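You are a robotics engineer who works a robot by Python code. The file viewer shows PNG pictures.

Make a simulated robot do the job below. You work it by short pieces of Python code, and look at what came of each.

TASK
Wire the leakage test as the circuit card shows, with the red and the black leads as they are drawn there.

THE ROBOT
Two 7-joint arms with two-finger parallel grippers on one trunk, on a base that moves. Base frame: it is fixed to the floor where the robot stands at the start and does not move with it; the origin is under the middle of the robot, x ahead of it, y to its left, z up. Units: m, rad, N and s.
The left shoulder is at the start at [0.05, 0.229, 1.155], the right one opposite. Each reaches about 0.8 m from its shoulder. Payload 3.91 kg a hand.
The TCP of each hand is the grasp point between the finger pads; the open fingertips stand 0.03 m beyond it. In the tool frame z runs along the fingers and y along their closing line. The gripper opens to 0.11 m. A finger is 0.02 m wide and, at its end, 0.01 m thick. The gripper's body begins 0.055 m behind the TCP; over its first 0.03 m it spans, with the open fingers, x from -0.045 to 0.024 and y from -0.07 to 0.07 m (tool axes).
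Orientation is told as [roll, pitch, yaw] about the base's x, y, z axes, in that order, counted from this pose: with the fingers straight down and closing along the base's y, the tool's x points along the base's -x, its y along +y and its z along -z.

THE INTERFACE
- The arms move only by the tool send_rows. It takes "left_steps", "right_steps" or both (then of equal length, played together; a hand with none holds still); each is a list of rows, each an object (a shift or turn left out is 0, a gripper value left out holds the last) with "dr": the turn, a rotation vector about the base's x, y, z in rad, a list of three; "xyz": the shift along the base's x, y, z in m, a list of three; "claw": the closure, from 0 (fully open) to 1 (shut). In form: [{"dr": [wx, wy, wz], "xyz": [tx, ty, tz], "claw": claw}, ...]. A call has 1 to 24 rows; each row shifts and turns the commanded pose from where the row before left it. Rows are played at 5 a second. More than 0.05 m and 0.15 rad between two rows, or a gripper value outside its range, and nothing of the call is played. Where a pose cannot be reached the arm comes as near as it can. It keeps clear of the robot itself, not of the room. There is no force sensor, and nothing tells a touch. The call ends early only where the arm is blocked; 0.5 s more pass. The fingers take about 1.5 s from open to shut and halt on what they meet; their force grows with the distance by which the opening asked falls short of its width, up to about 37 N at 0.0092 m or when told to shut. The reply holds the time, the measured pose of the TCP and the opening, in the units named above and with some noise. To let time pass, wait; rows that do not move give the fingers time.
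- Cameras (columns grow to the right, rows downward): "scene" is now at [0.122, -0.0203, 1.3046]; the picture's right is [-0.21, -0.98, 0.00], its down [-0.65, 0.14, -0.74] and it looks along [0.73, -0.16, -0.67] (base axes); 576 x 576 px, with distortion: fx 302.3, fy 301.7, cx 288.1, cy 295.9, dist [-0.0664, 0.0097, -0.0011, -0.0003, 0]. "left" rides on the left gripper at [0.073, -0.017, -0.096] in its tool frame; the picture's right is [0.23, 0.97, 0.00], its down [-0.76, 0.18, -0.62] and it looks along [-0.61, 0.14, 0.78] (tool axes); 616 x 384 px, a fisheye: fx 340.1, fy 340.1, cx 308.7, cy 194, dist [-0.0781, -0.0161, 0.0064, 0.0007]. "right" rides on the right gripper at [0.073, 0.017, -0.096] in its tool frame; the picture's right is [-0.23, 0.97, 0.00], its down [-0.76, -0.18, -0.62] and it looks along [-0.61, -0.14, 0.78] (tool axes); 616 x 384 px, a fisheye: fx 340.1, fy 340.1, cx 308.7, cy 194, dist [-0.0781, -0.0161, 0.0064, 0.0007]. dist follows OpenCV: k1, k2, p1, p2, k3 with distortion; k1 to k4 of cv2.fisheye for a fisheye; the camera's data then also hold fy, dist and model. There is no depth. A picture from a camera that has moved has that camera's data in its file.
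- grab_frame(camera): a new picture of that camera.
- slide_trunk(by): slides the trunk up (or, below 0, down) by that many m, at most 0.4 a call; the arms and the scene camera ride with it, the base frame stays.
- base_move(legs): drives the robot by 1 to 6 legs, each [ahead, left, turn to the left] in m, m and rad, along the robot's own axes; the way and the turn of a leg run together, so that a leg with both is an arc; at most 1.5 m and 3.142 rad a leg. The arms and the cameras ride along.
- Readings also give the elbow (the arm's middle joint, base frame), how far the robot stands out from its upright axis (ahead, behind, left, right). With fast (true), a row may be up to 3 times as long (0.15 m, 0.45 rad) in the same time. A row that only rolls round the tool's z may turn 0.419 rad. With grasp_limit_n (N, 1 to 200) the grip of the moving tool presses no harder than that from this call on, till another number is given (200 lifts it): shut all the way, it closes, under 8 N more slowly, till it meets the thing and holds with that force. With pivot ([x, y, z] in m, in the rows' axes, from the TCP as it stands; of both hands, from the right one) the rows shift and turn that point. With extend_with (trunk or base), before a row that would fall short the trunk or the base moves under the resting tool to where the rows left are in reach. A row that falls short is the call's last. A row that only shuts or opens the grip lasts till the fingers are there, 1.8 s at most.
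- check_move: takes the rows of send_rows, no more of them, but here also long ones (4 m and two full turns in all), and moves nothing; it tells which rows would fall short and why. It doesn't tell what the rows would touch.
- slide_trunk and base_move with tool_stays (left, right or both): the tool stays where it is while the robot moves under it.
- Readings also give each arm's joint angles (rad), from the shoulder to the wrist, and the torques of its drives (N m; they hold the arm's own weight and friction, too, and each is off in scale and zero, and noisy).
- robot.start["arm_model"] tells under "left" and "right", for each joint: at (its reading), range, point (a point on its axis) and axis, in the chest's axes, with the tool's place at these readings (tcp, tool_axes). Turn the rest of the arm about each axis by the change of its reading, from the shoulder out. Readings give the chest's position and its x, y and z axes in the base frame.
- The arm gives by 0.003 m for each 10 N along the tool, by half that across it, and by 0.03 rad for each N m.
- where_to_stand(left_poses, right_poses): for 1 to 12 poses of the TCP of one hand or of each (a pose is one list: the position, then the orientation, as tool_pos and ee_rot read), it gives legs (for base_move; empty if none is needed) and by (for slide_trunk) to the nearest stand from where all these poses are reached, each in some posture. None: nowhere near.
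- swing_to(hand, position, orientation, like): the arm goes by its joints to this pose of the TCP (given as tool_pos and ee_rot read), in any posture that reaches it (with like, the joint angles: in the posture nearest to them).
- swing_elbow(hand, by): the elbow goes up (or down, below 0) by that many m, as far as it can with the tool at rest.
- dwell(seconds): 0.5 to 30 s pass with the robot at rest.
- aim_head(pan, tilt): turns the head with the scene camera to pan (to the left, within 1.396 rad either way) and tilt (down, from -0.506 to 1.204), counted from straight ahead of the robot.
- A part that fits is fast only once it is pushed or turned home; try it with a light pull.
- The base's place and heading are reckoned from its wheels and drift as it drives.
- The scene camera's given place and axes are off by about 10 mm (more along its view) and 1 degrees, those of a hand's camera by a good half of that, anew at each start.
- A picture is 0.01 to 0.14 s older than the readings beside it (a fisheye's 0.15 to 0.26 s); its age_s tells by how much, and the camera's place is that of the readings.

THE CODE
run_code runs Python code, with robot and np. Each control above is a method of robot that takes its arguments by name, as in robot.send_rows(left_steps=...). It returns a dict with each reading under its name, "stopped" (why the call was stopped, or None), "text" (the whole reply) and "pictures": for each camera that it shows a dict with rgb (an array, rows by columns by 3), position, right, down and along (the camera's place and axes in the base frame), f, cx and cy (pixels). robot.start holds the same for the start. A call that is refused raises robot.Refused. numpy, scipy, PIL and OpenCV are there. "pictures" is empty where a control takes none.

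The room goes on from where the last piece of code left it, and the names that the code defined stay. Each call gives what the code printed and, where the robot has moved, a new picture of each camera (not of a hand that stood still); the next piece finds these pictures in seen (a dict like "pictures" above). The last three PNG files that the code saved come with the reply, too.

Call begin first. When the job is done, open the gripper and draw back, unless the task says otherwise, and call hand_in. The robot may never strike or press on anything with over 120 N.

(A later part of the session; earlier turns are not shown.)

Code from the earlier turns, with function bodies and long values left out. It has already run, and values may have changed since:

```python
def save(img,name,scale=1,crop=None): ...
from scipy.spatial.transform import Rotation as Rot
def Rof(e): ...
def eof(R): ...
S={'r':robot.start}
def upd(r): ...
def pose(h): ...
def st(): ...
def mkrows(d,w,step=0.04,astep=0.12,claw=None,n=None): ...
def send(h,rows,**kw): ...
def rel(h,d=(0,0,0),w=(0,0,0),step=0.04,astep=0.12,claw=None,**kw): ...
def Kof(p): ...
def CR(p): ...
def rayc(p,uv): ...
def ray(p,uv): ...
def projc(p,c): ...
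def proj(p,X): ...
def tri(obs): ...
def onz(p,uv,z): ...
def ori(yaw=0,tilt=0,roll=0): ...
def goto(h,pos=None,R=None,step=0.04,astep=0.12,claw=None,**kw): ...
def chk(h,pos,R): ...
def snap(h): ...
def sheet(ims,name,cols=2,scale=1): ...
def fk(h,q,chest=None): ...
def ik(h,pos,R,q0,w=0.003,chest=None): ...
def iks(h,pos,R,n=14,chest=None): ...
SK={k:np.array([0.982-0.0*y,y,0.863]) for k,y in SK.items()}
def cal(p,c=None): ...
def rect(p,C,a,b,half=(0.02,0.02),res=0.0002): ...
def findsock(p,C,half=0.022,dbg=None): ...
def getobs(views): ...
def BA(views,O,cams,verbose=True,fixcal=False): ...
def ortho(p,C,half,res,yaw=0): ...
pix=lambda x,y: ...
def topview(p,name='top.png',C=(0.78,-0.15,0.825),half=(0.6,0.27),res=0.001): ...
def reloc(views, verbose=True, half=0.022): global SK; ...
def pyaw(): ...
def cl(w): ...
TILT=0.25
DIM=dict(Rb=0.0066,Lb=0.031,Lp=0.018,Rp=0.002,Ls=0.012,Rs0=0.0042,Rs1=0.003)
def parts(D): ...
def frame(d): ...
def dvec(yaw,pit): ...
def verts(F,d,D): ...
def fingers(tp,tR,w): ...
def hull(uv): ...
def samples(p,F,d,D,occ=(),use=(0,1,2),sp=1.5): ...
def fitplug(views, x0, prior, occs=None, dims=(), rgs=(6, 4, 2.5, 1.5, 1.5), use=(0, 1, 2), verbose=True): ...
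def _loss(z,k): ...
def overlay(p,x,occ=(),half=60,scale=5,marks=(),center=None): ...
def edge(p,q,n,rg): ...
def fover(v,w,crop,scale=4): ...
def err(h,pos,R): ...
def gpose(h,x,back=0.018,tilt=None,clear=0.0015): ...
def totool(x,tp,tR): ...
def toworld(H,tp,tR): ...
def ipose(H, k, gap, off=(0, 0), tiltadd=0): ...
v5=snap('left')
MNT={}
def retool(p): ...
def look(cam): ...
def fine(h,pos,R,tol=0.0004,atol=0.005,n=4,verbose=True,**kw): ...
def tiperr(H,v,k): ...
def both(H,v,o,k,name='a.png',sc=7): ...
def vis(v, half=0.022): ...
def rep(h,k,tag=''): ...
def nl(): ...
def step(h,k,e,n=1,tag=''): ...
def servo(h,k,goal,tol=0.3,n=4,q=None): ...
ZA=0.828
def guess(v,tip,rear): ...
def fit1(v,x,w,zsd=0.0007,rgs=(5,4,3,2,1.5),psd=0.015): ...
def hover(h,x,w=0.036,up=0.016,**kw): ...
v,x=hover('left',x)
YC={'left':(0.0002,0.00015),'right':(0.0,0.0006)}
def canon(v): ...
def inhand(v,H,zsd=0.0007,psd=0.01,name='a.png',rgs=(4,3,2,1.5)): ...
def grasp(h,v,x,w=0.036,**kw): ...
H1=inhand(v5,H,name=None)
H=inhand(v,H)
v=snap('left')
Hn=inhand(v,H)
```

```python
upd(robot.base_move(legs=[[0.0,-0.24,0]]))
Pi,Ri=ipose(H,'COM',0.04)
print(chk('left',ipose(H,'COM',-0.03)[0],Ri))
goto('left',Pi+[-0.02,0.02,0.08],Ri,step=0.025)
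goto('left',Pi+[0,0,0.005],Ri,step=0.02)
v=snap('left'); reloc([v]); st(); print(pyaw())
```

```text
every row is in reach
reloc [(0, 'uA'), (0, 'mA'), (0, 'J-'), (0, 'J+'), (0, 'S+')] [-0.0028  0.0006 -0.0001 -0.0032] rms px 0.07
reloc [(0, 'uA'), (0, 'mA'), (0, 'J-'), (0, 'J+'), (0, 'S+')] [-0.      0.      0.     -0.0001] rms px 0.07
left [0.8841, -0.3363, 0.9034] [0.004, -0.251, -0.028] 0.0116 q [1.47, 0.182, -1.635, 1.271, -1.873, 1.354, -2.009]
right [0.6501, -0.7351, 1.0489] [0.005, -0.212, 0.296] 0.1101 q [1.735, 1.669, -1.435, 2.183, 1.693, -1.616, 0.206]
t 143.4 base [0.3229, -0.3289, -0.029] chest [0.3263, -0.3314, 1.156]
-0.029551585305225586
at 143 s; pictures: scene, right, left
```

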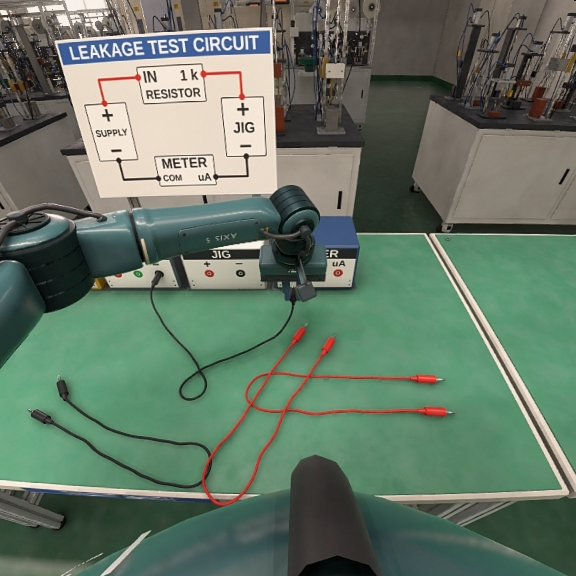

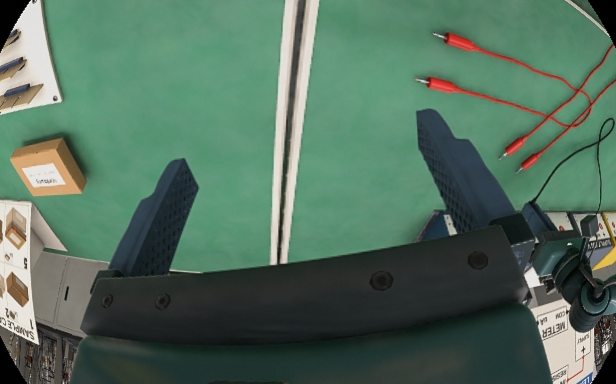

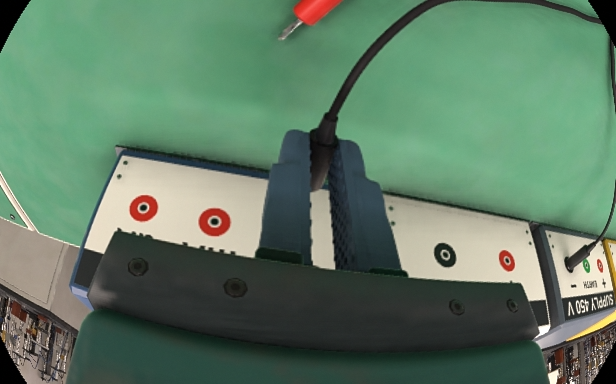

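```python
def force(h,t0):
    q=S['r'][h+'_joint angles']; P,R,_=fk(h,q); pt=P+R@np.array([0,0,0.028]); J=[]
    for i in range(7):
        q2=np.array(q,float); q2[i]+=1e-4; P2,R2,_=fk(h,q2); J.append((P2+R2@np.array([0,0,0.028])-pt)/1e-4)
    J=np.array(J); w=1/np.array([.6,.6,.4,.4,.08,.08,.05]); dt=np.array(S['r'][h+'_joint torques'])-t0
    F=np.linalg.lstsq(J*w[:,None],dt*w,rcond=None)[0]; n,l=nl()
    return np.array([F@n,F@l,F[2]])
T0={}
def rep(h,k,tag=''):
    q=vis(look(h)); e=tiperr(H,q,k)
    print(tag,'tip',e[0].round(2),'%.0f %.0f'%e[1:],'F',force(h,T0[h]).round(1) if h in T0 else '',q.get('n')); return q
def align(h,k,zoff=0.6,yoff=0.0):
    T0.pop(h,None)
    q=vis(look(h)); Pi,Ri=ipose(H,k,0.012)
    send(h,mkrows(Pi-q['tp'],Rot.from_matrix(Ri@q['tR'].T).as_rotvec(),step=0.01)+[{},{}])
    q=rep(h,k,'near')
    q=servo(h,k,(-4,yoff,zoff),n=1,q=q)
    q=servo(h,k,(-2.5,yoff,zoff),tol=0.35,n=5,q=q)
    T0[h]=np.array(S['r'][h+'_joint torques']); return q
def push(h,k,q,nmax=14):
    tot=0; d00=tiperr(H,q,k)[0][0]
    for i in range(nmax):
        d0=tiperr(H,q,k)[0][0]; q=step(h,k,(3,0,0),n=2); tot+=3
        d1=tiperr(H,q,k)[0][0]; F=abs(force(h,T0[h])[0]); over=tot-(d1-d00)
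        if d1<5 and (F>7 or over>6): print('BLOCKED at the mouth'); break
        if d1>15.5 and d1-d0<0.5 and F>12: print('home'); break
        if F>26 or over>15: print('high load'); break
    return q,over
H=inhand(v,H,zsd=0.0003); print(H)
q=align('left','COM')
q,over=push('left','COM',q); print(over); both(H,q,None,'COM')
```

```text
plug [ 0.0259  0.0002 -0.0276  0.0016  0.0003] n 46 med res px 0.18 sd [0.0006 0.0001 0.0003 0.0044 0.0096]
(array([-0.0183,  0.0002,  0.0331]), array([-0.969 ,  0.0016,  0.2471]))
near tip [-12.34  -1.43   0.08] 2 -2 F  4
[8.3 1.2 0.4] tip [-4.33 -1.98  0.6 ] -3 -2 F  4
[1.8 1.7 0. ] tip [-1.51  0.16  0.47] -4 -4 F  4
[3 0 0] tip [0.39 0.33 1.04] -7 -3 F [ 1.9  1.5 -0.6] 4
[3 0 0] tip [ 4.04 -0.4   1.51] -7 -6 F [2.4 2.  0.2] 4
[3 0 0] tip [ 6.85 -0.43  1.47] -7 -4 F [ 2.7  1.3 -0.8] 4
[3 0 0] tip [ 8.55 -0.32  1.54] -9 -3 F [ 2.8  2.3 -1.2] 4
[3 0 0] tip [10.5  -0.42  1.5 ] -7 -9 F [5.3 1.3 0.2] 4
[3 0 0] tip [11.59 -0.39  1.5 ] -9 -10 F [ 8.7  1.7 -2. ] 4
[3 0 0] tip [15.55 -0.37  1.44] -8 -11 F [ 8.7  1.7 -1.7] 4
[3 0 0] tip [16.43 -0.41  1.37] -7 -15 F [13.7  0.2 -3.6] 4
[3 0 0] tip [16.51 -0.45  1.24] -5 -21 F [20.4 -1.1 -4.2] 4
home
8.976314805382795
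at 154 s; pictures: scene, left, a.png
```

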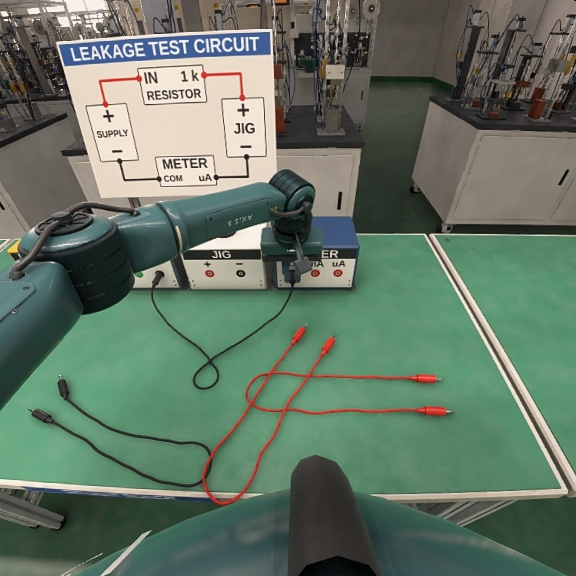

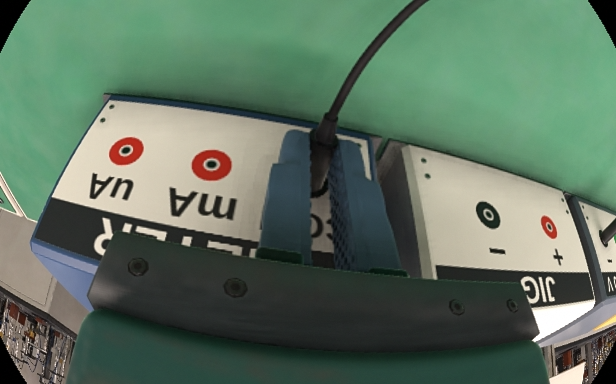

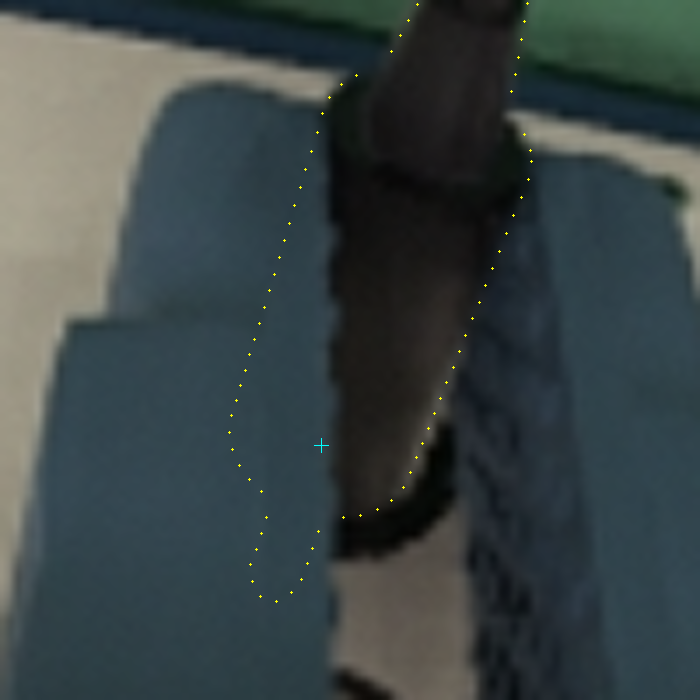

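```python
def release(h,k,q,over,w=0.032):
    d0=tiperr(H,q,k)[0][0]
    q=step(h,k,(-(over-1.5),0,0),n=3)
    for i in range(4):
        F=force(h,T0[h])[0]
        if F<-2.0: break
        q=step(h,k,(-1.5,0,0))
    print('moved under pull',tiperr(H,q,k)[0][0]-d0)
    q=step(h,k,(4.5,0,0),n=2)
    q=step(h,k,(-1.5,0,0))
    send(h,[{'claw':cl(w)},{}])
    n,l=nl(); rel(h,-0.012*n+[0,0,0.05],step=0.012)
    return check(h,k)
def check(h,k,name='a.png'):
    q=vis(snap(h)); xs=np.r_[SK[k],pyaw(),0]
    x=fitplug([cal(q)],xs,(xs,np.array([.005,.002,.0003,.1,.02])),use=(0,2),rgs=(4,3,2,1.5)); print(k,'seat mm',((x[:3]-SK[k])*1000).round(1))
    save(overlay(cal(q),xs,half=50,scale=7),name); return q
q=release('left','COM',q,over)
```

```text
[-7.5  0.   0. ] tip [16.44 -0.42  1.4 ] -8 -7 F [ 4.5  2.8 -0.6] 4
[-1.5  0.   0. ] tip [16.36 -0.37  1.46] -10 -2 F [-0.1  3.2 -0.6] 4
[-1.5  0.   0. ] tip [16.45 -0.42  1.43] -9 4 F [-2.4  3.6 -0.5] 4
moved under pull -0.06518182913595538
[4.5 0.  0. ] tip [16.46 -0.4   1.35] -8 -7 F [ 6.3  2.  -1.1] 4
[-1.5  0.   0. ] tip [16.44 -0.38  1.37] -8 -6 F [ 4.4  2.8 -1. ] 4
plug [ 0.9663 -0.3364  0.8741 -0.0335  0.0001] n 97 med res px 0.15 sd [0.0007 0.0004 0.0003 0.0172 0.0198]
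COM seat mm [-0.8  0.2  0. ]
at 162 s; pictures: scene, left, a.png
```

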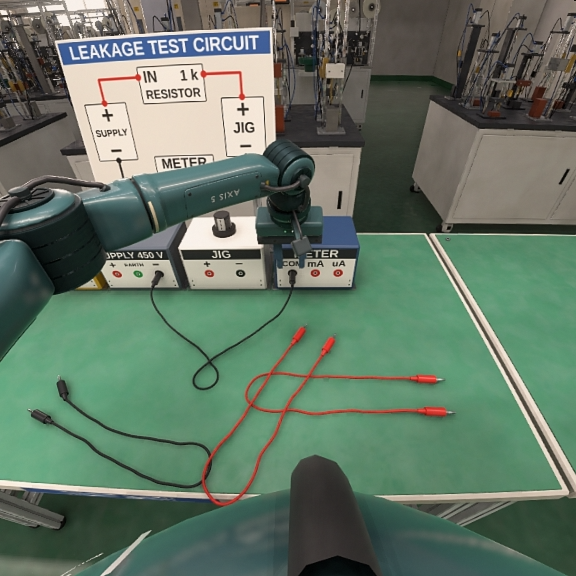

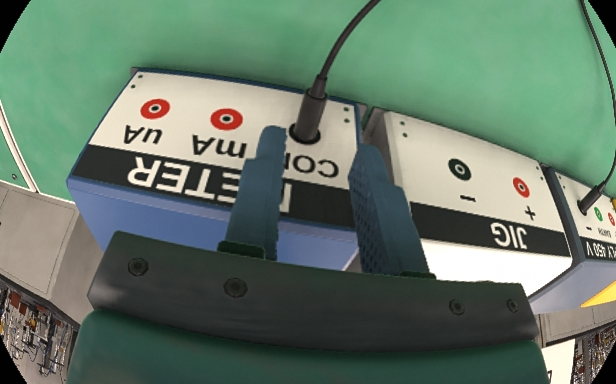

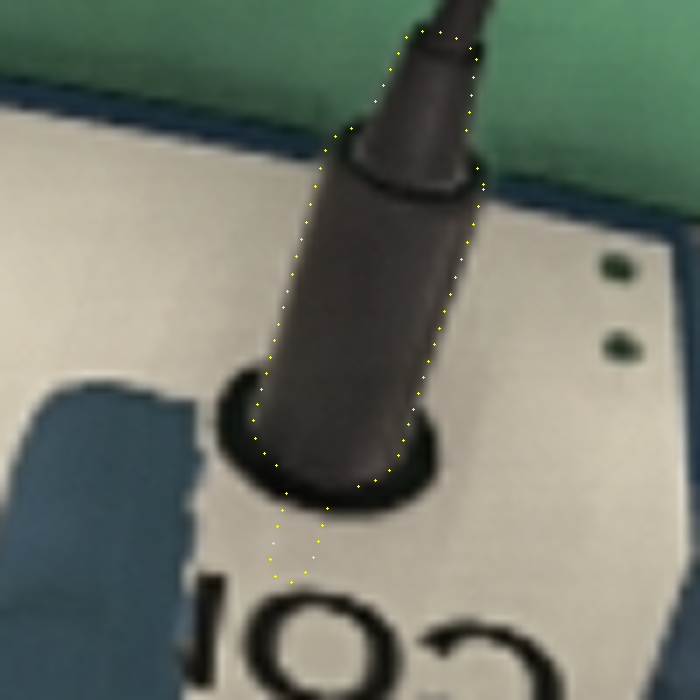

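```python
rel('left',(-0.05,0,0.01))
goto('left',(0.825,-0.345,0.915),ori(-0.5,TILT),claw=cl(0.036))
v=snap('left'); st()
```

```text
left [0.8241, -0.346, 0.9144] [0.003, -0.254, -0.501] 0.0356 q [1.485, 0.293, -1.641, 1.573, -1.847, 1.306, -2.295]
right [0.6522, -0.736, 1.0495] [0.005, -0.212, 0.296] 0.1101 q [1.735, 1.669, -1.435, 2.183, 1.693, -1.616, 0.206]
t 165.1 base [0.3229, -0.3289, -0.029] chest [0.3263, -0.3303, 1.156]
at 165 s; pictures: scene, left
```

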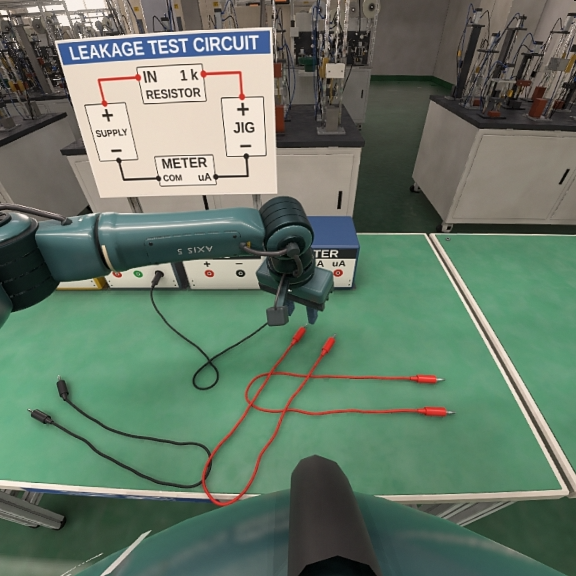

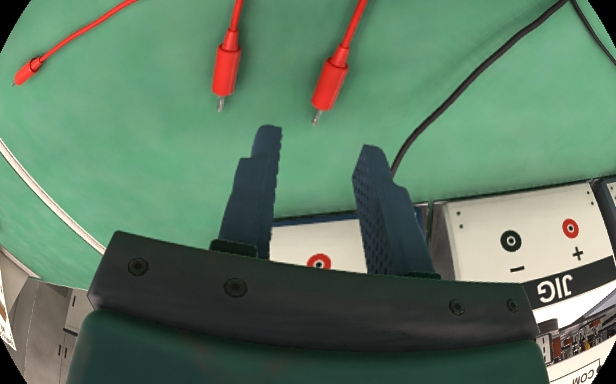

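```python
xa2=fit1(v,guess(v,(219,111),(233,33)),0.036)
x=fit1(v,guess(v,(314,125),(344,49)),0.036)
v,x=hover('left',x)
```

```text
len 0.05956624173370937
plug [ 0.8189 -0.4094  0.8279 -0.5665  0.0005] n 98 med res px 0.17 sd [0.0006 0.0005 0.0007 0.0147 0.0148]
len 0.06003340566731954
plug [ 0.8467 -0.3537  0.828  -0.5474  0.0001] n 101 med res px 0.13 sd [0.0006 0.0003 0.0007 0.013  0.0147]
plug [ 0.8464 -0.3526  0.8277 -0.5507  0.0015] n 117 med res px 0.30 sd [0.0007 0.0004 0.0007 0.0132 0.0146]
at 167 s; pictures: scene, left, a.png
```

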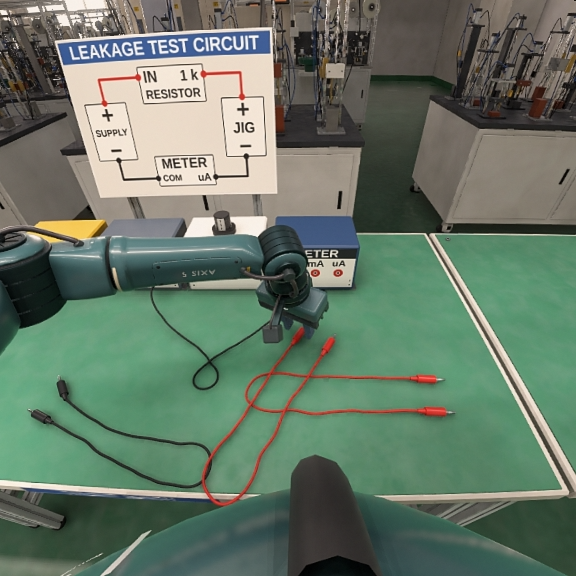

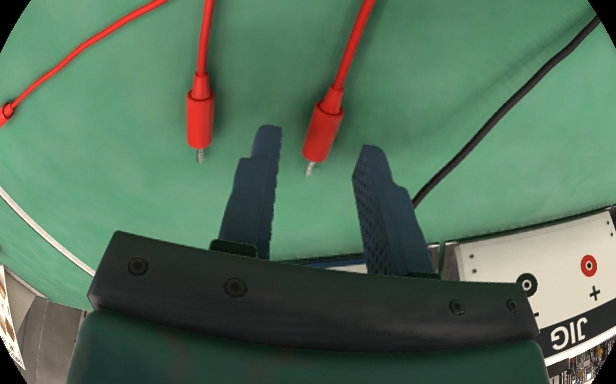

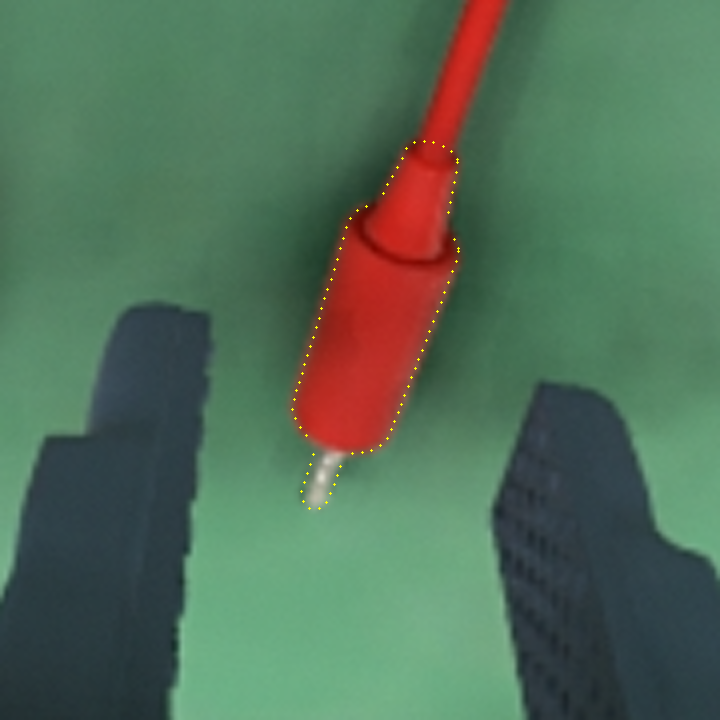

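```python
HH={}
H=grasp('left',v,x,clear=0.0008); print(H)
rel('left',(0,0,0.07),step=0.015); v=snap('left'); H=inhand(v,H,zsd=0.0003); print(H); HH['left']=H
goto('left',(0.80,-0.12,1.02),ori(-0.2,TILT),step=0.025)
Pg,Rg=gpose('right',xa2); print(chk('right',Pg+[0,0,0.05],Rg))
goto('right',(0.75,-0.48,1.0),Rg,claw=cl(0.036))
goto('right',Pg+[0,0,0.055],Rg)
v=snap('right'); st()
```

```text
plug [ 0.8455 -0.3515  0.8277 -0.553   0.0015] n 122 med res px 0.29 sd [0.0008 0.0004 0.0006 0.012  0.0143]
z 0.8566351253848047 0.8566 tq [13.63, -0.79, 5.97, 0.46, -0.28, 0.0, -0.05]
before (array([-0.0165, -0.0007,  0.034 ]), array([-0.9703,  0.0013,  0.2419]))
width 0.0117
plug [ 0.0255  0.0002 -0.0289 -0.0003  0.0057] n 48 med res px 0.15 sd [0.0009 0.0001 0.0006 0.0048 0.0098]
(array([-0.0176,  0.0002,  0.0343]), array([-0.9703, -0.0003,  0.2419]))
plug [ 0.0252  0.0002 -0.0288 -0.001   0.0058] n 48 med res px 0.09 sd [0.0005 0.0001 0.0003 0.0043 0.0096]
(array([-0.0173,  0.0002,  0.0342]), array([-0.9703, -0.001 ,  0.2418]))
every row is in reach
left [0.8006, -0.121, 1.0203] [0.0, -0.252, -0.199] 0.0117 q [1.667, 0.955, -1.52, 1.951, -1.655, 1.499, -2.314]
right [0.7953, -0.3951, 0.9114] [-0.002, -0.25, -0.561] 0.0353 q [1.491, 0.349, -1.655, 1.696, 1.244, -1.552, 1.902]
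t 179.1 base [0.3229, -0.3289, -0.029] chest [0.3259, -0.3302, 1.1535]
at 179 s; pictures: scene, right, left, a.png
```

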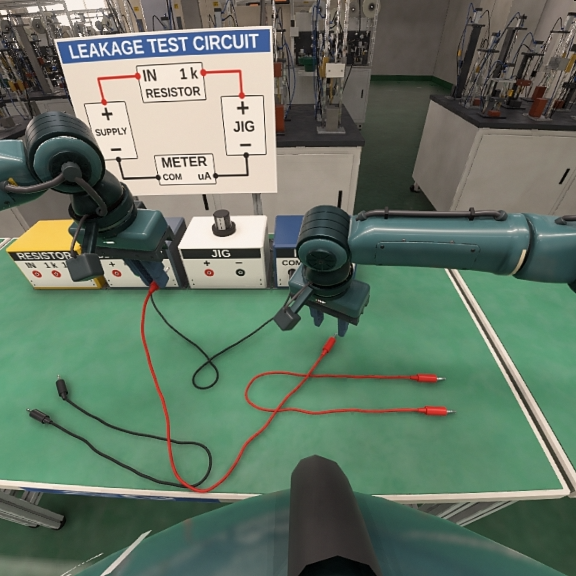

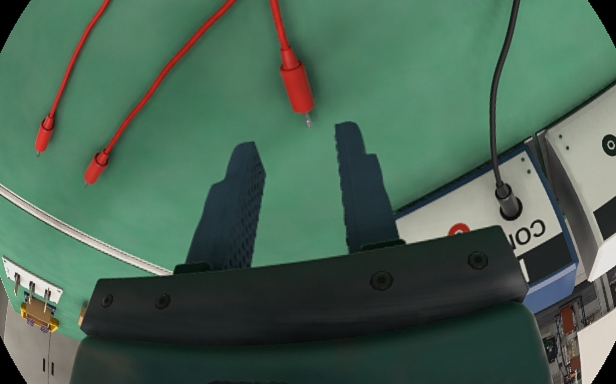

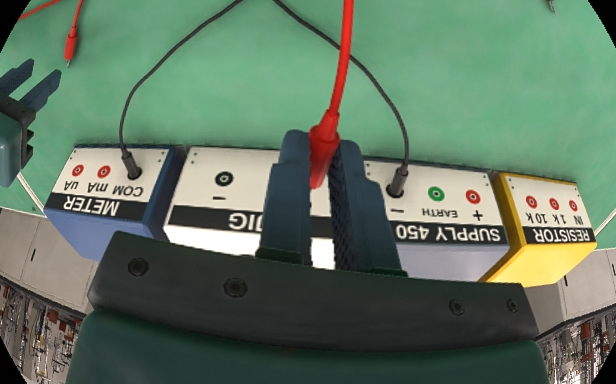

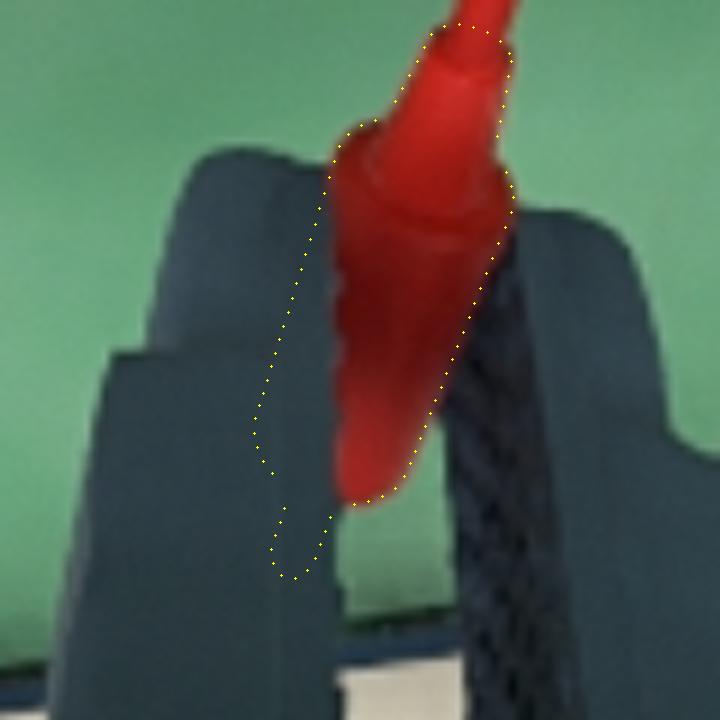

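```python
def grasp(h,v,x,w=0.036,want=0.0255,**kw):
    T=np.array(S['r'][h+'_joint torques'])
    Pg,Rg=gpose(h,x,**kw)
    d=Pg-v['tp']; d[2]=Pg[2]-(v['tp'][2]+pose(h)[0][2])/2
    wv=Rot.from_matrix(Rg@v['tR'].T).as_rotvec()
    send(h,mkrows(d,wv,n=4)+[{},{}])
    for i in range(3):
        v=look(h); x=fit1(v,x,w,rgs=(4,3,2,1.5)); dz=(v['tp'][2]+pose(h)[0][2])/2-ZA; F=force(h,T)
        print('z',v['tp'][2].round(4),pose(h)[0][2],'above axis',dz.round(4),'F',F.round(1))
        if dz<want+0.0006 or F[2]<-5 or i==2: break
        send(h,[{'xyz':[0,0,-min(dz-want,0.0025)]},{},{}])
    Hh=totool(x,v['tp'],v['tR']); print('before',Hh)
    send(h,[{'claw':cl(0.018)}]); send(h,[{'claw':1.0},{}]); v=look(h); print('width',S['r'][h+'_width'])
    return inhand(v,Hh)
x=fit1(v,guess(v,(310,127),(286,50)),0.036)
v,x=hover('right',x)
```

```text
len 0.060070548955653086
plug [ 0.8179 -0.411   0.8278 -0.5667  0.0004] n 99 med res px 0.18 sd [0.0006 0.0005 0.0007 0.013  0.0147]
plug [ 0.8172 -0.4095  0.8277 -0.5663  0.001 ] n 118 med res px 0.30 sd [0.0006 0.0006 0.0007 0.015  0.0145]
at 181 s; pictures: scene, right, a.png
```

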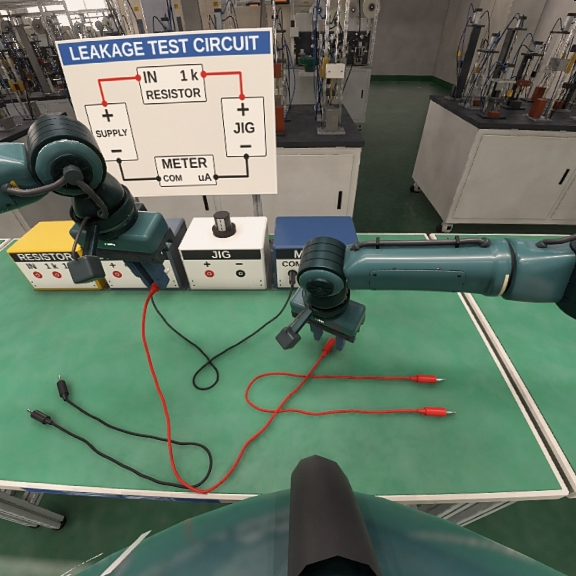

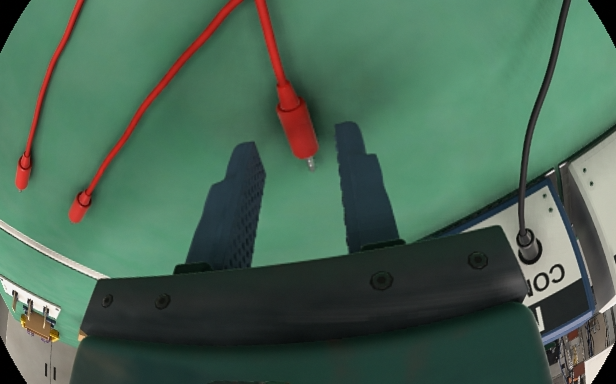

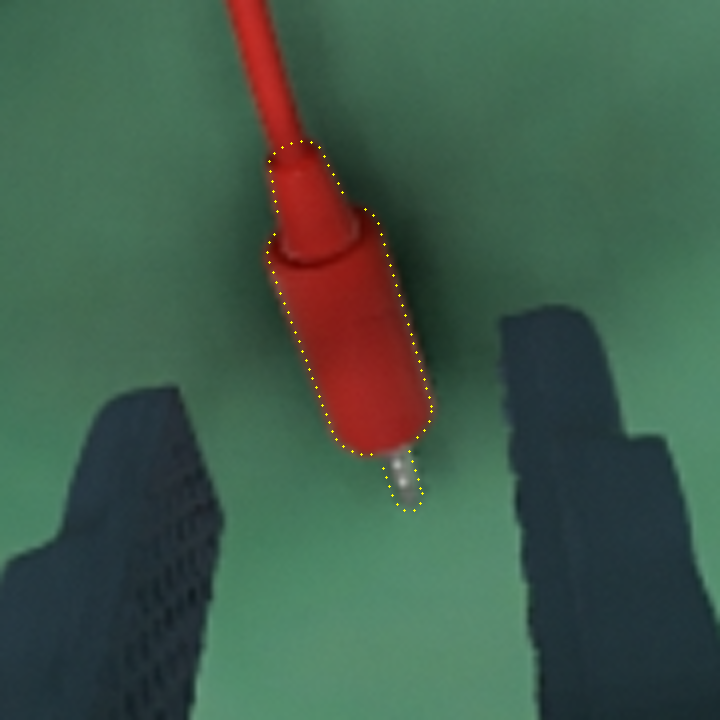

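```python
H=grasp('right',v,x,clear=0.0008); print(H)
rel('right',(0,0,0.07),step=0.015); v=snap('right'); H=inhand(v,H,zsd=0.0003); print(H); HH['right']=H
```

```text
plug [ 0.8172 -0.4093  0.8277 -0.5623  0.0005] n 120 med res px 0.25 sd [0.0007 0.0007 0.0006 0.0137 0.0144]
z 0.8526 0.8523 above axis 0.0244 F [-0.2 -0.3  0.3]
before (array([-0.0183,  0.0007,  0.0304]), array([-0.9693,  0.0008,  0.246 ]))
width 0.0119
plug [ 0.0253  0.0004 -0.0251  0.      0.0016] n 44 med res px 0.15 sd [0.0011 0.0004 0.0007 0.0049 0.0099]
(array([-0.0183,  0.0004,  0.0306]), array([-0.9693,  0.    ,  0.2459]))
plug [ 0.0254  0.0003 -0.0251 -0.0003  0.0017] n 44 med res px 0.14 sd [0.0006 0.0002 0.0003 0.0046 0.0096]
(array([-0.0184,  0.0003,  0.0306]), array([-0.9693, -0.0003,  0.2457]))
at 187 s; pictures: scene, right, a.png
```

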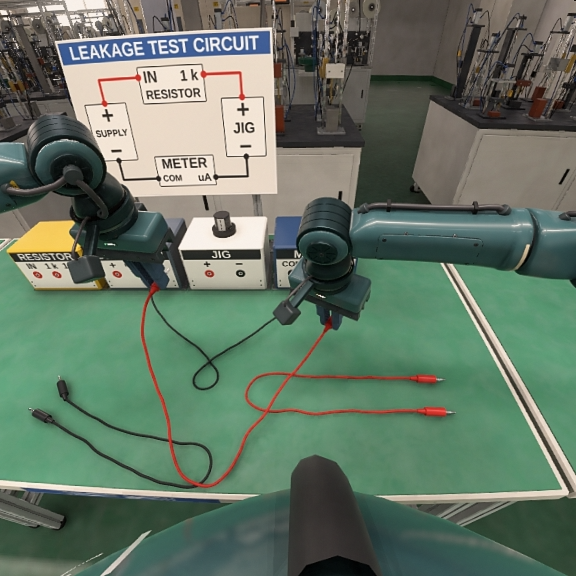

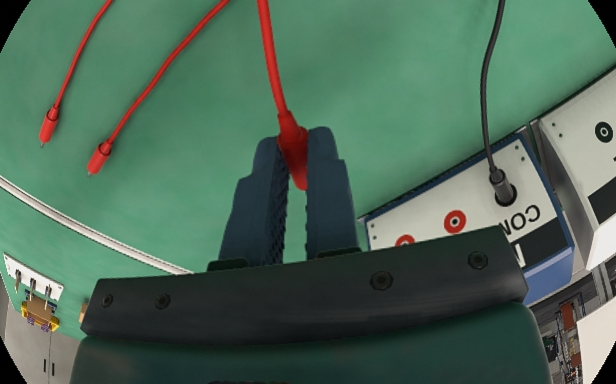

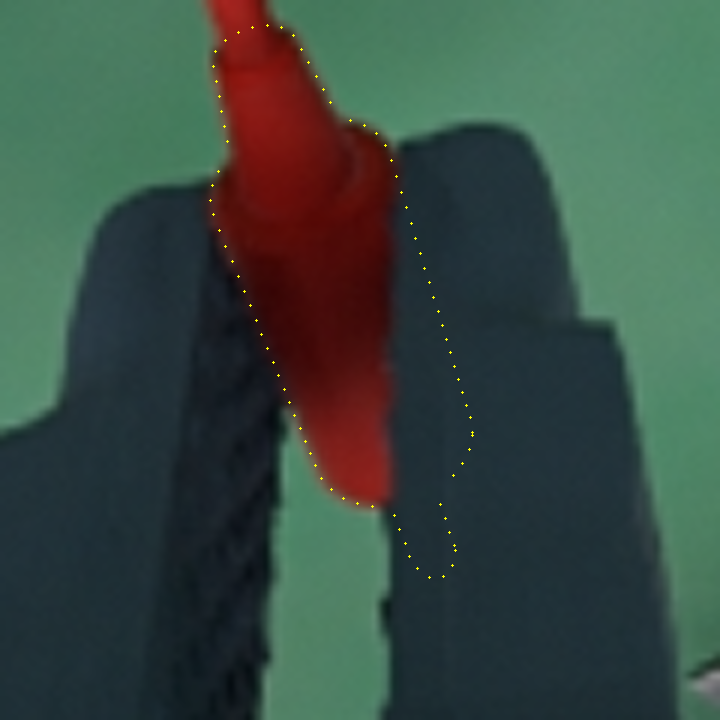

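```python
def goto2(L,Rr,step=0.025,astep=0.08):
    a=[]
    for h,(pos,R) in (('left',L),('right',Rr)):
        p,Rc=pose(h); a.append((np.array(pos)-p,Rot.from_matrix(R@Rc.T).as_rotvec()))
    n=max(1,int(np.ceil(max(max(np.linalg.norm(d)/step,np.linalg.norm(w)/astep) for d,w in a))))
    l=mkrows(*a[0],n=n); r=mkrows(*a[1],n=n)
    for i in range(0,n,24):
        x=upd(robot.send_rows(left_steps=l[i:i+24],right_steps=r[i:i+24]))
        if x.get('stopped'): break
goto2(((0.82,-0.12,1.15),ori(-0.03,TILT)),((0.81,-0.48,1.15),ori(-0.03,TILT)))
st()
```

```text
left [0.8197, -0.119, 1.1512] [0.001, -0.249, -0.033] 0.0117 q [1.897, 0.82, -1.422, 1.709, -1.489, 1.768, -2.246]
right [0.8073, -0.4821, 1.1494] [0.008, -0.248, -0.034] 0.0119 q [1.857, 0.602, -1.372, 1.677, 1.63, -1.784, 1.091]
t 189.4 base [0.3229, -0.3289, -0.029] chest [0.3266, -0.3303, 1.1531]
at 190 s; pictures: scene, right, left
```

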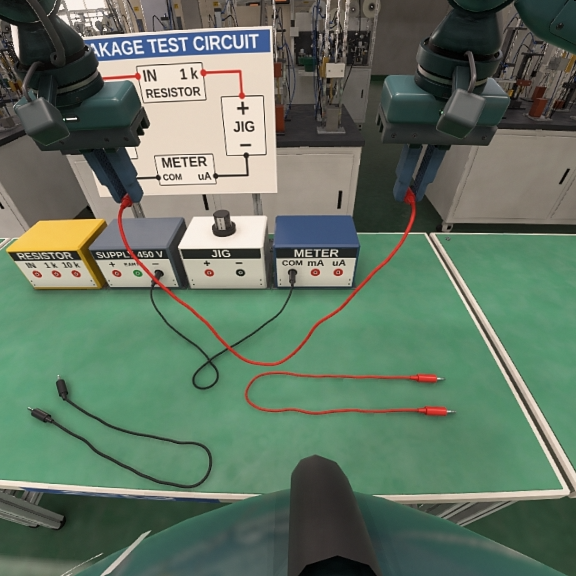

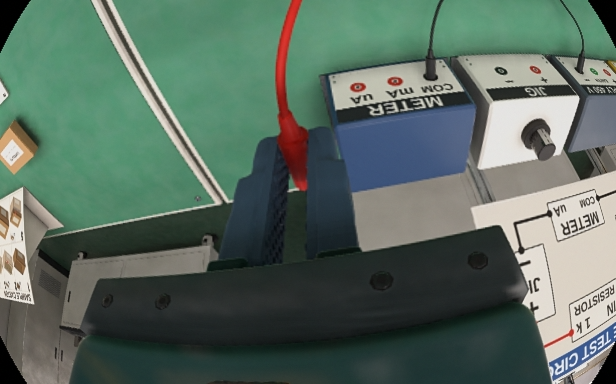

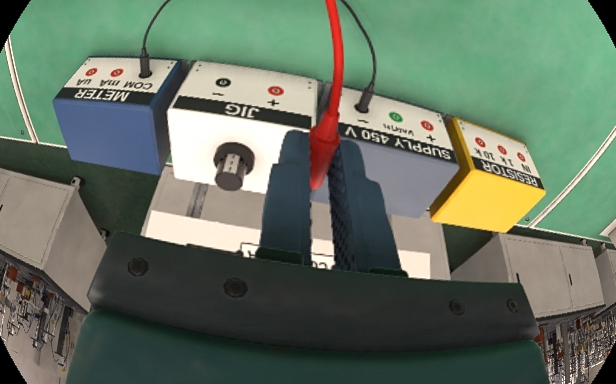

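```python
upd(robot.base_move(legs=[[0.0,0.345,0]]))
PL,RL=ipose(HH['left'],'1k',0.035); PR,RR=ipose(HH['right'],'J+',0.035)
goto2((PL+[0,0,0.2],RL),(PR+[0,0,0.2],RR))
goto2((PL+[0,0,0.004],RL),(PR+[0,0,0.004],RR),step=0.02)
vl=snap('left'); vr=look('right'); reloc([vl,vr]); st()
```

```text
reloc [(0, 'E'), (0, 'S+'), (0, '10k'), (1, 'uA'), (1, 'mA'), (1, 'E'), (1, 'S+')] [ 0.0046 -0.0026  0.0018 -0.0035] rms px 0.43
reloc [(0, 'E'), (0, 'S+'), (0, '10k'), (1, 'uA'), (1, 'mA'), (1, 'E'), (1, 'S+')] [-0.  0.  0. -0.] rms px 0.43
left [0.9042, 0.2174, 0.9066] [-0.002, -0.245, -0.031] 0.0117 q [1.45, 0.724, -1.607, 1.506, -1.831, 1.278, -2.328]
right [0.8919, -0.1496, 0.9037] [-0.003, -0.246, -0.034] 0.0119 q [1.421, 0.557, -1.569, 1.501, 1.237, -1.349, 0.997]
t 199.3 base [0.3364, 0.0088, -0.018] chest [0.335, 0.0064, 1.1572]
at 199 s; pictures: scene, right, left
```

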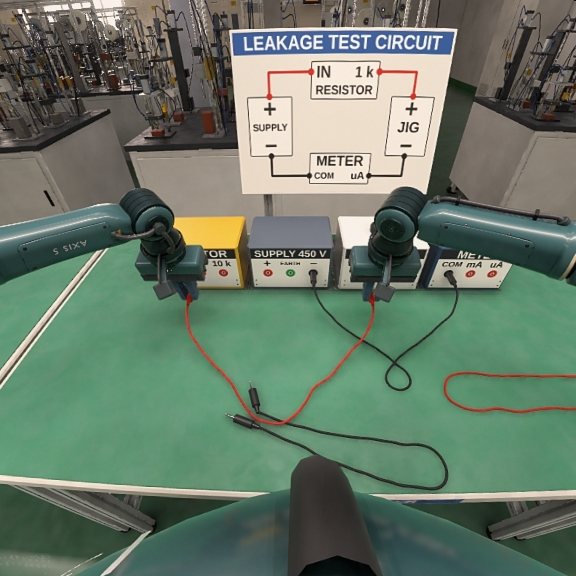

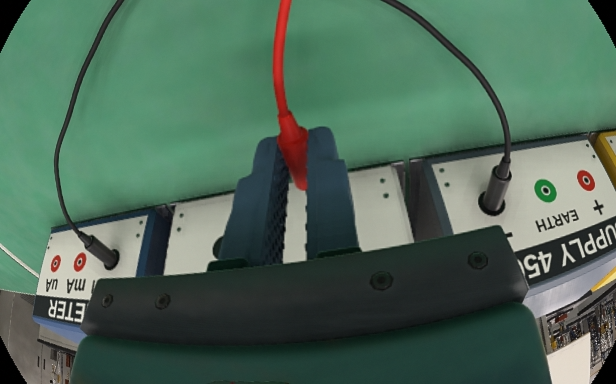

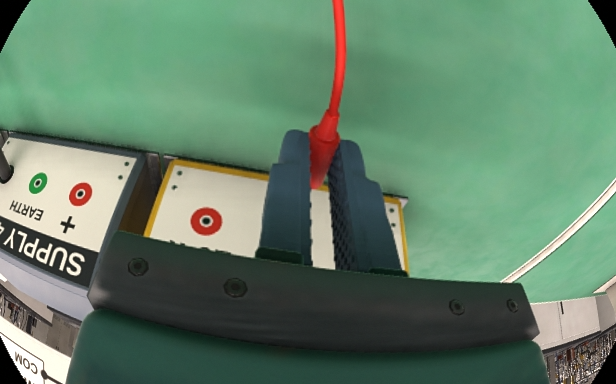

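```python
goto('left',(0.88,0.27,1.15),RL,step=0.025)
goto('left',(0.88,0.36,1.05),RL,step=0.025)
H=HH['right']; v=snap('right'); H=inhand(v,H,zsd=0.0003,name=None); print(H); HH['right']=H
reloc([v])
q=align('right','J+',zoff=1.0,yoff=0.0); both(H,q,None,'J+')
```

```text
plug [ 0.0255  0.0004 -0.0251 -0.      0.0019] n 44 med res px 0.11 sd [0.0006 0.0003 0.0003 0.0046 0.0096]
(array([-0.0185,  0.0004,  0.0307]), array([-0.9694, -0.    ,  0.2456]))
reloc [(0, 'uA'), (0, 'mA'), (0, 'E'), (0, 'S+')] [-0.0004 -0.0008 -0.0002  0.0039] rms px 0.06
reloc [(0, 'uA'), (0, 'mA'), (0, 'E'), (0, 'S+')] [-0.     -0.      0.      0.0001] rms px 0.06
near tip [-11.29  -0.27   1.22] 5 3 F  5
[ 7.3  0.2 -0.2] tip [-3.82  0.37  1.16] 5 0 F  5
[ 1.3 -0.3 -0.1] tip [-1.71  0.25  1.08] 4 2 F  4
at 209 s; pictures: scene, right, left, a.png
```

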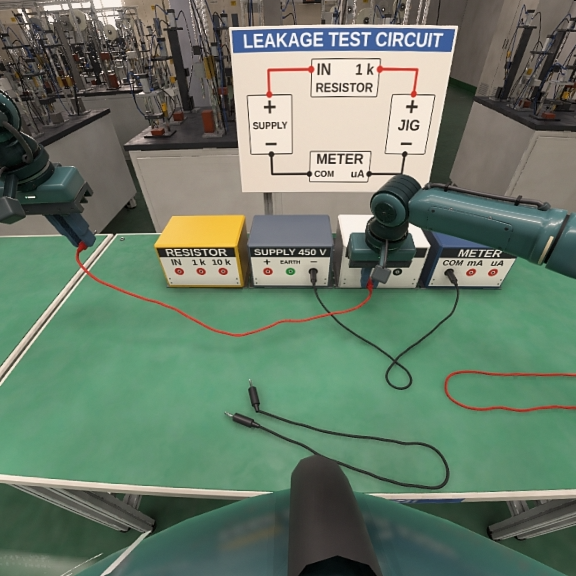

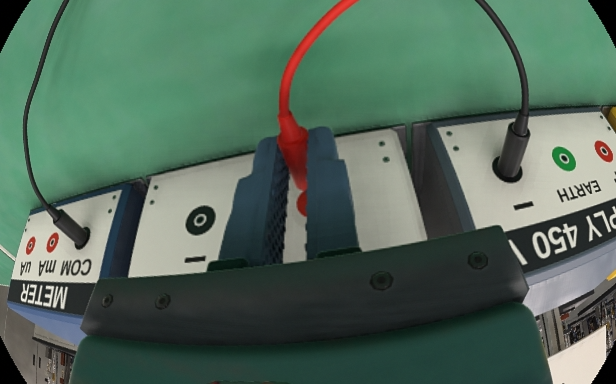

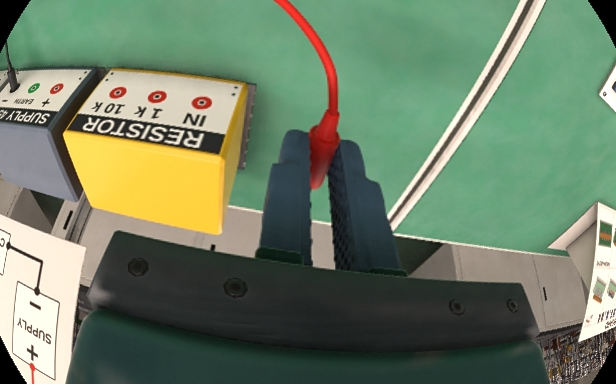

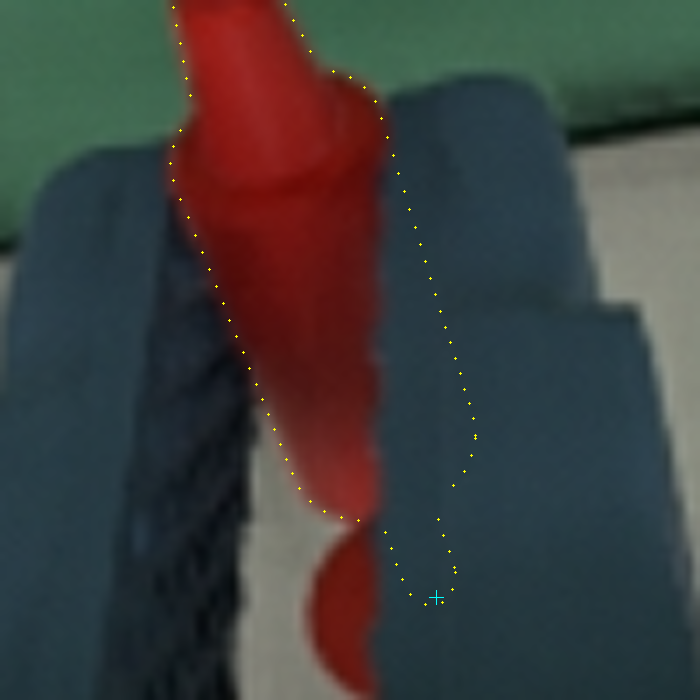

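```python
q,over=push('right','J+',q); print(over); both(H,q,None,'J+')
```

```text
[3 0 0] tip [1.14 0.77 0.15] 5 1 F [-0.4 -0.3  0.6] 4
[3 0 0] tip [4.   0.24 0.35] 0 3 F [ 1.3  2.1 -1.6] 4
[3 0 0] tip [6.93 0.23 0.39] 1 1 F [ 2.7  2.3 -2.3] 4
[3 0 0] tip [8.78 0.26 0.4 ] 1 1 F [ 2.5  1.9 -2. ] 4
[3 0 0] tip [11.84  0.18  0.42] 3 -3 F [ 5.9  1.2 -2.1] 4
[3 0 0] tip [12.6   0.25  0.41] 0 -5 F [ 8.   3.  -2.4] 4
[3 0 0] tip [15.89  0.24  0.42] 3 -6 F [ 8.2  1.5 -2.4] 4
[3 0 0] tip [17.47  0.25  0.35] 2 -8 F [10.7  2.  -2.4] 4
[3 0 0] tip [17.52  0.27  0.23] 1 -18 F [18.4  3.9 -3.3] 4
home
7.7712946554087345
at 220 s; pictures: scene, right, a.png
```

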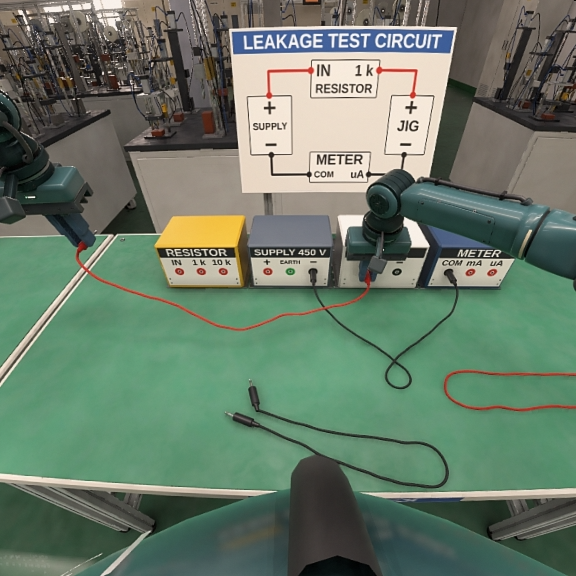

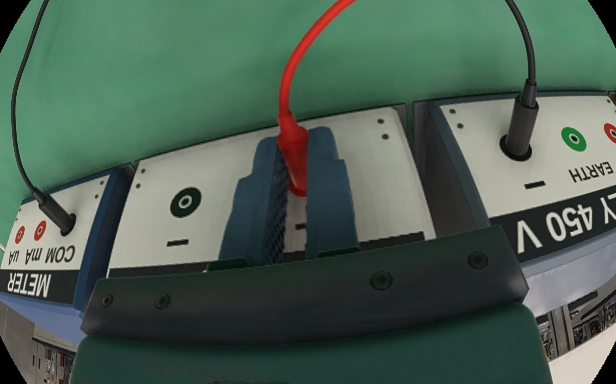

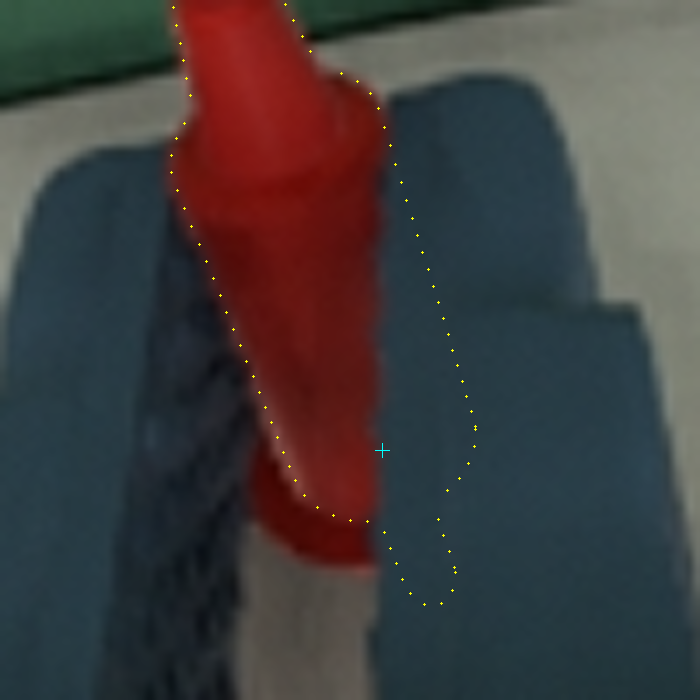

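```python
q=release('right','J+',q,over)
SC=look('scene'); topview(SC)
```

```text
[-6.3  0.   0. ] tip [17.48  0.21  0.42] 0 -3 F [ 5.3  2.6 -1.9] 4
[-1.5  0.   0. ] tip [17.51  0.26  0.39] 0 -1 F [ 3.   2.4 -1.8] 4
[-1.5  0.   0. ] tip [17.5   0.26  0.45] 1 3 F [-1.9  2.2  0.2] 4
[-1.5  0.   0. ] tip [17.47  0.23  0.43] 4 7 F [-6.7  0.4  0.9] 4
moved under pull -0.05176121596175065
[4.5 0.  0. ] tip [17.45  0.28  0.39] 3 -3 F [ 4.   1.1 -0.5] 4
[-1.5  0.   0. ] tip [17.44  0.27  0.41] 3 -0 F [0.4 0.8 0.2] 4
plug [ 0.9756 -0.155   0.8756 -0.0301 -0.0002] n 96 med res px 0.14 sd [0.001  0.0004 0.0003 0.0171 0.0198]
J+ seat mm [-0.5 -0.   0. ]
at 229 s; pictures: scene, right, a.png, top.png
```

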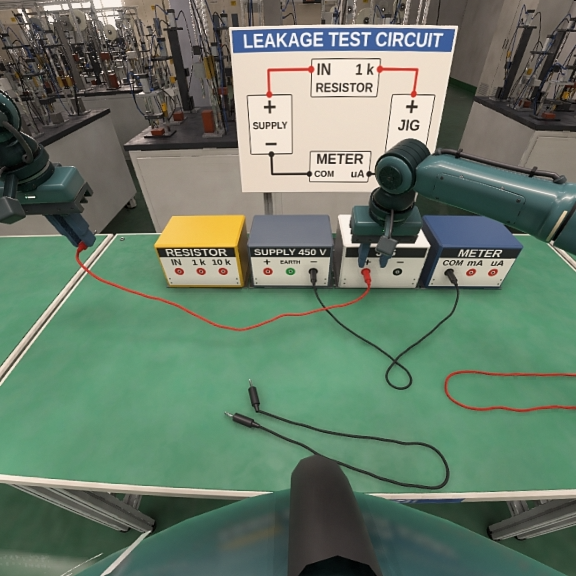

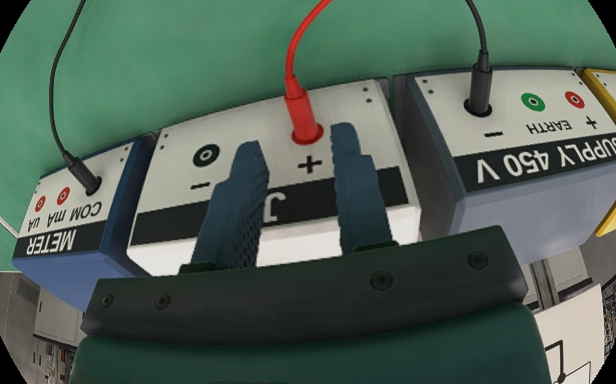

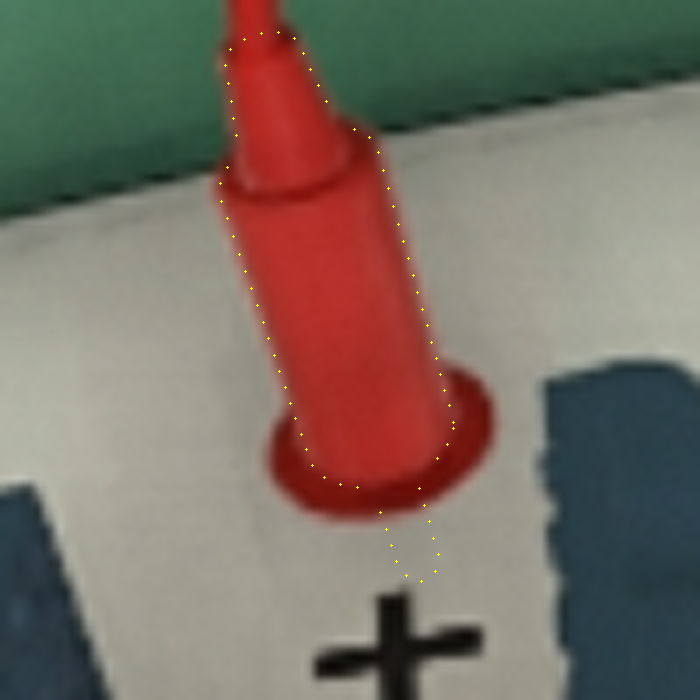

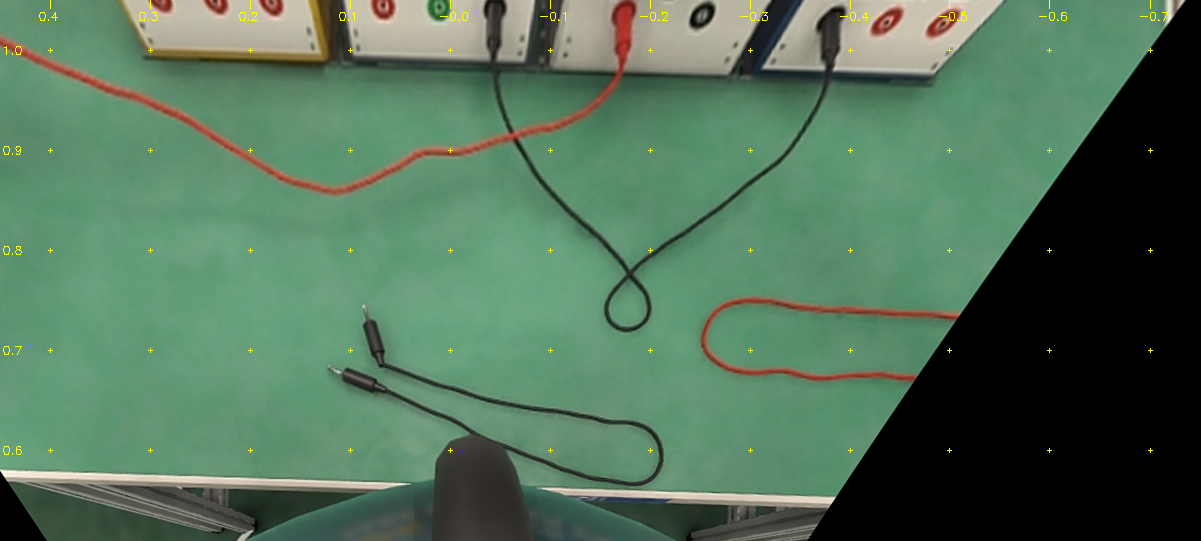

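```python
rel('right',(-0.10,0,0.04))
print(chk('right',(0.70,0.075,0.91),ori(0.25,TILT)))
goto('right',(0.72,-0.03,0.97),ori(0.2,TILT),claw=cl(0.036))
goto('right',(0.70,0.075,0.915),ori(0.25,TILT))
v=snap('right'); st()
```

```text
every row is in reach
left [0.8829, 0.3597, 1.0507] [-0.004, -0.244, -0.019] 0.0117 q [1.698, 1.04, -1.515, 1.524, -1.625, 1.522, -2.66]
right [0.7019, 0.0764, 0.9154] [0.001, -0.247, 0.248] 0.0356 q [1.438, 0.077, -1.651, 1.833, 1.173, -1.503, 1.513]
t 233.9 base [0.3364, 0.0088, -0.018] chest [0.3369, 0.0068, 1.1594]
at 234 s; pictures: scene, right
```

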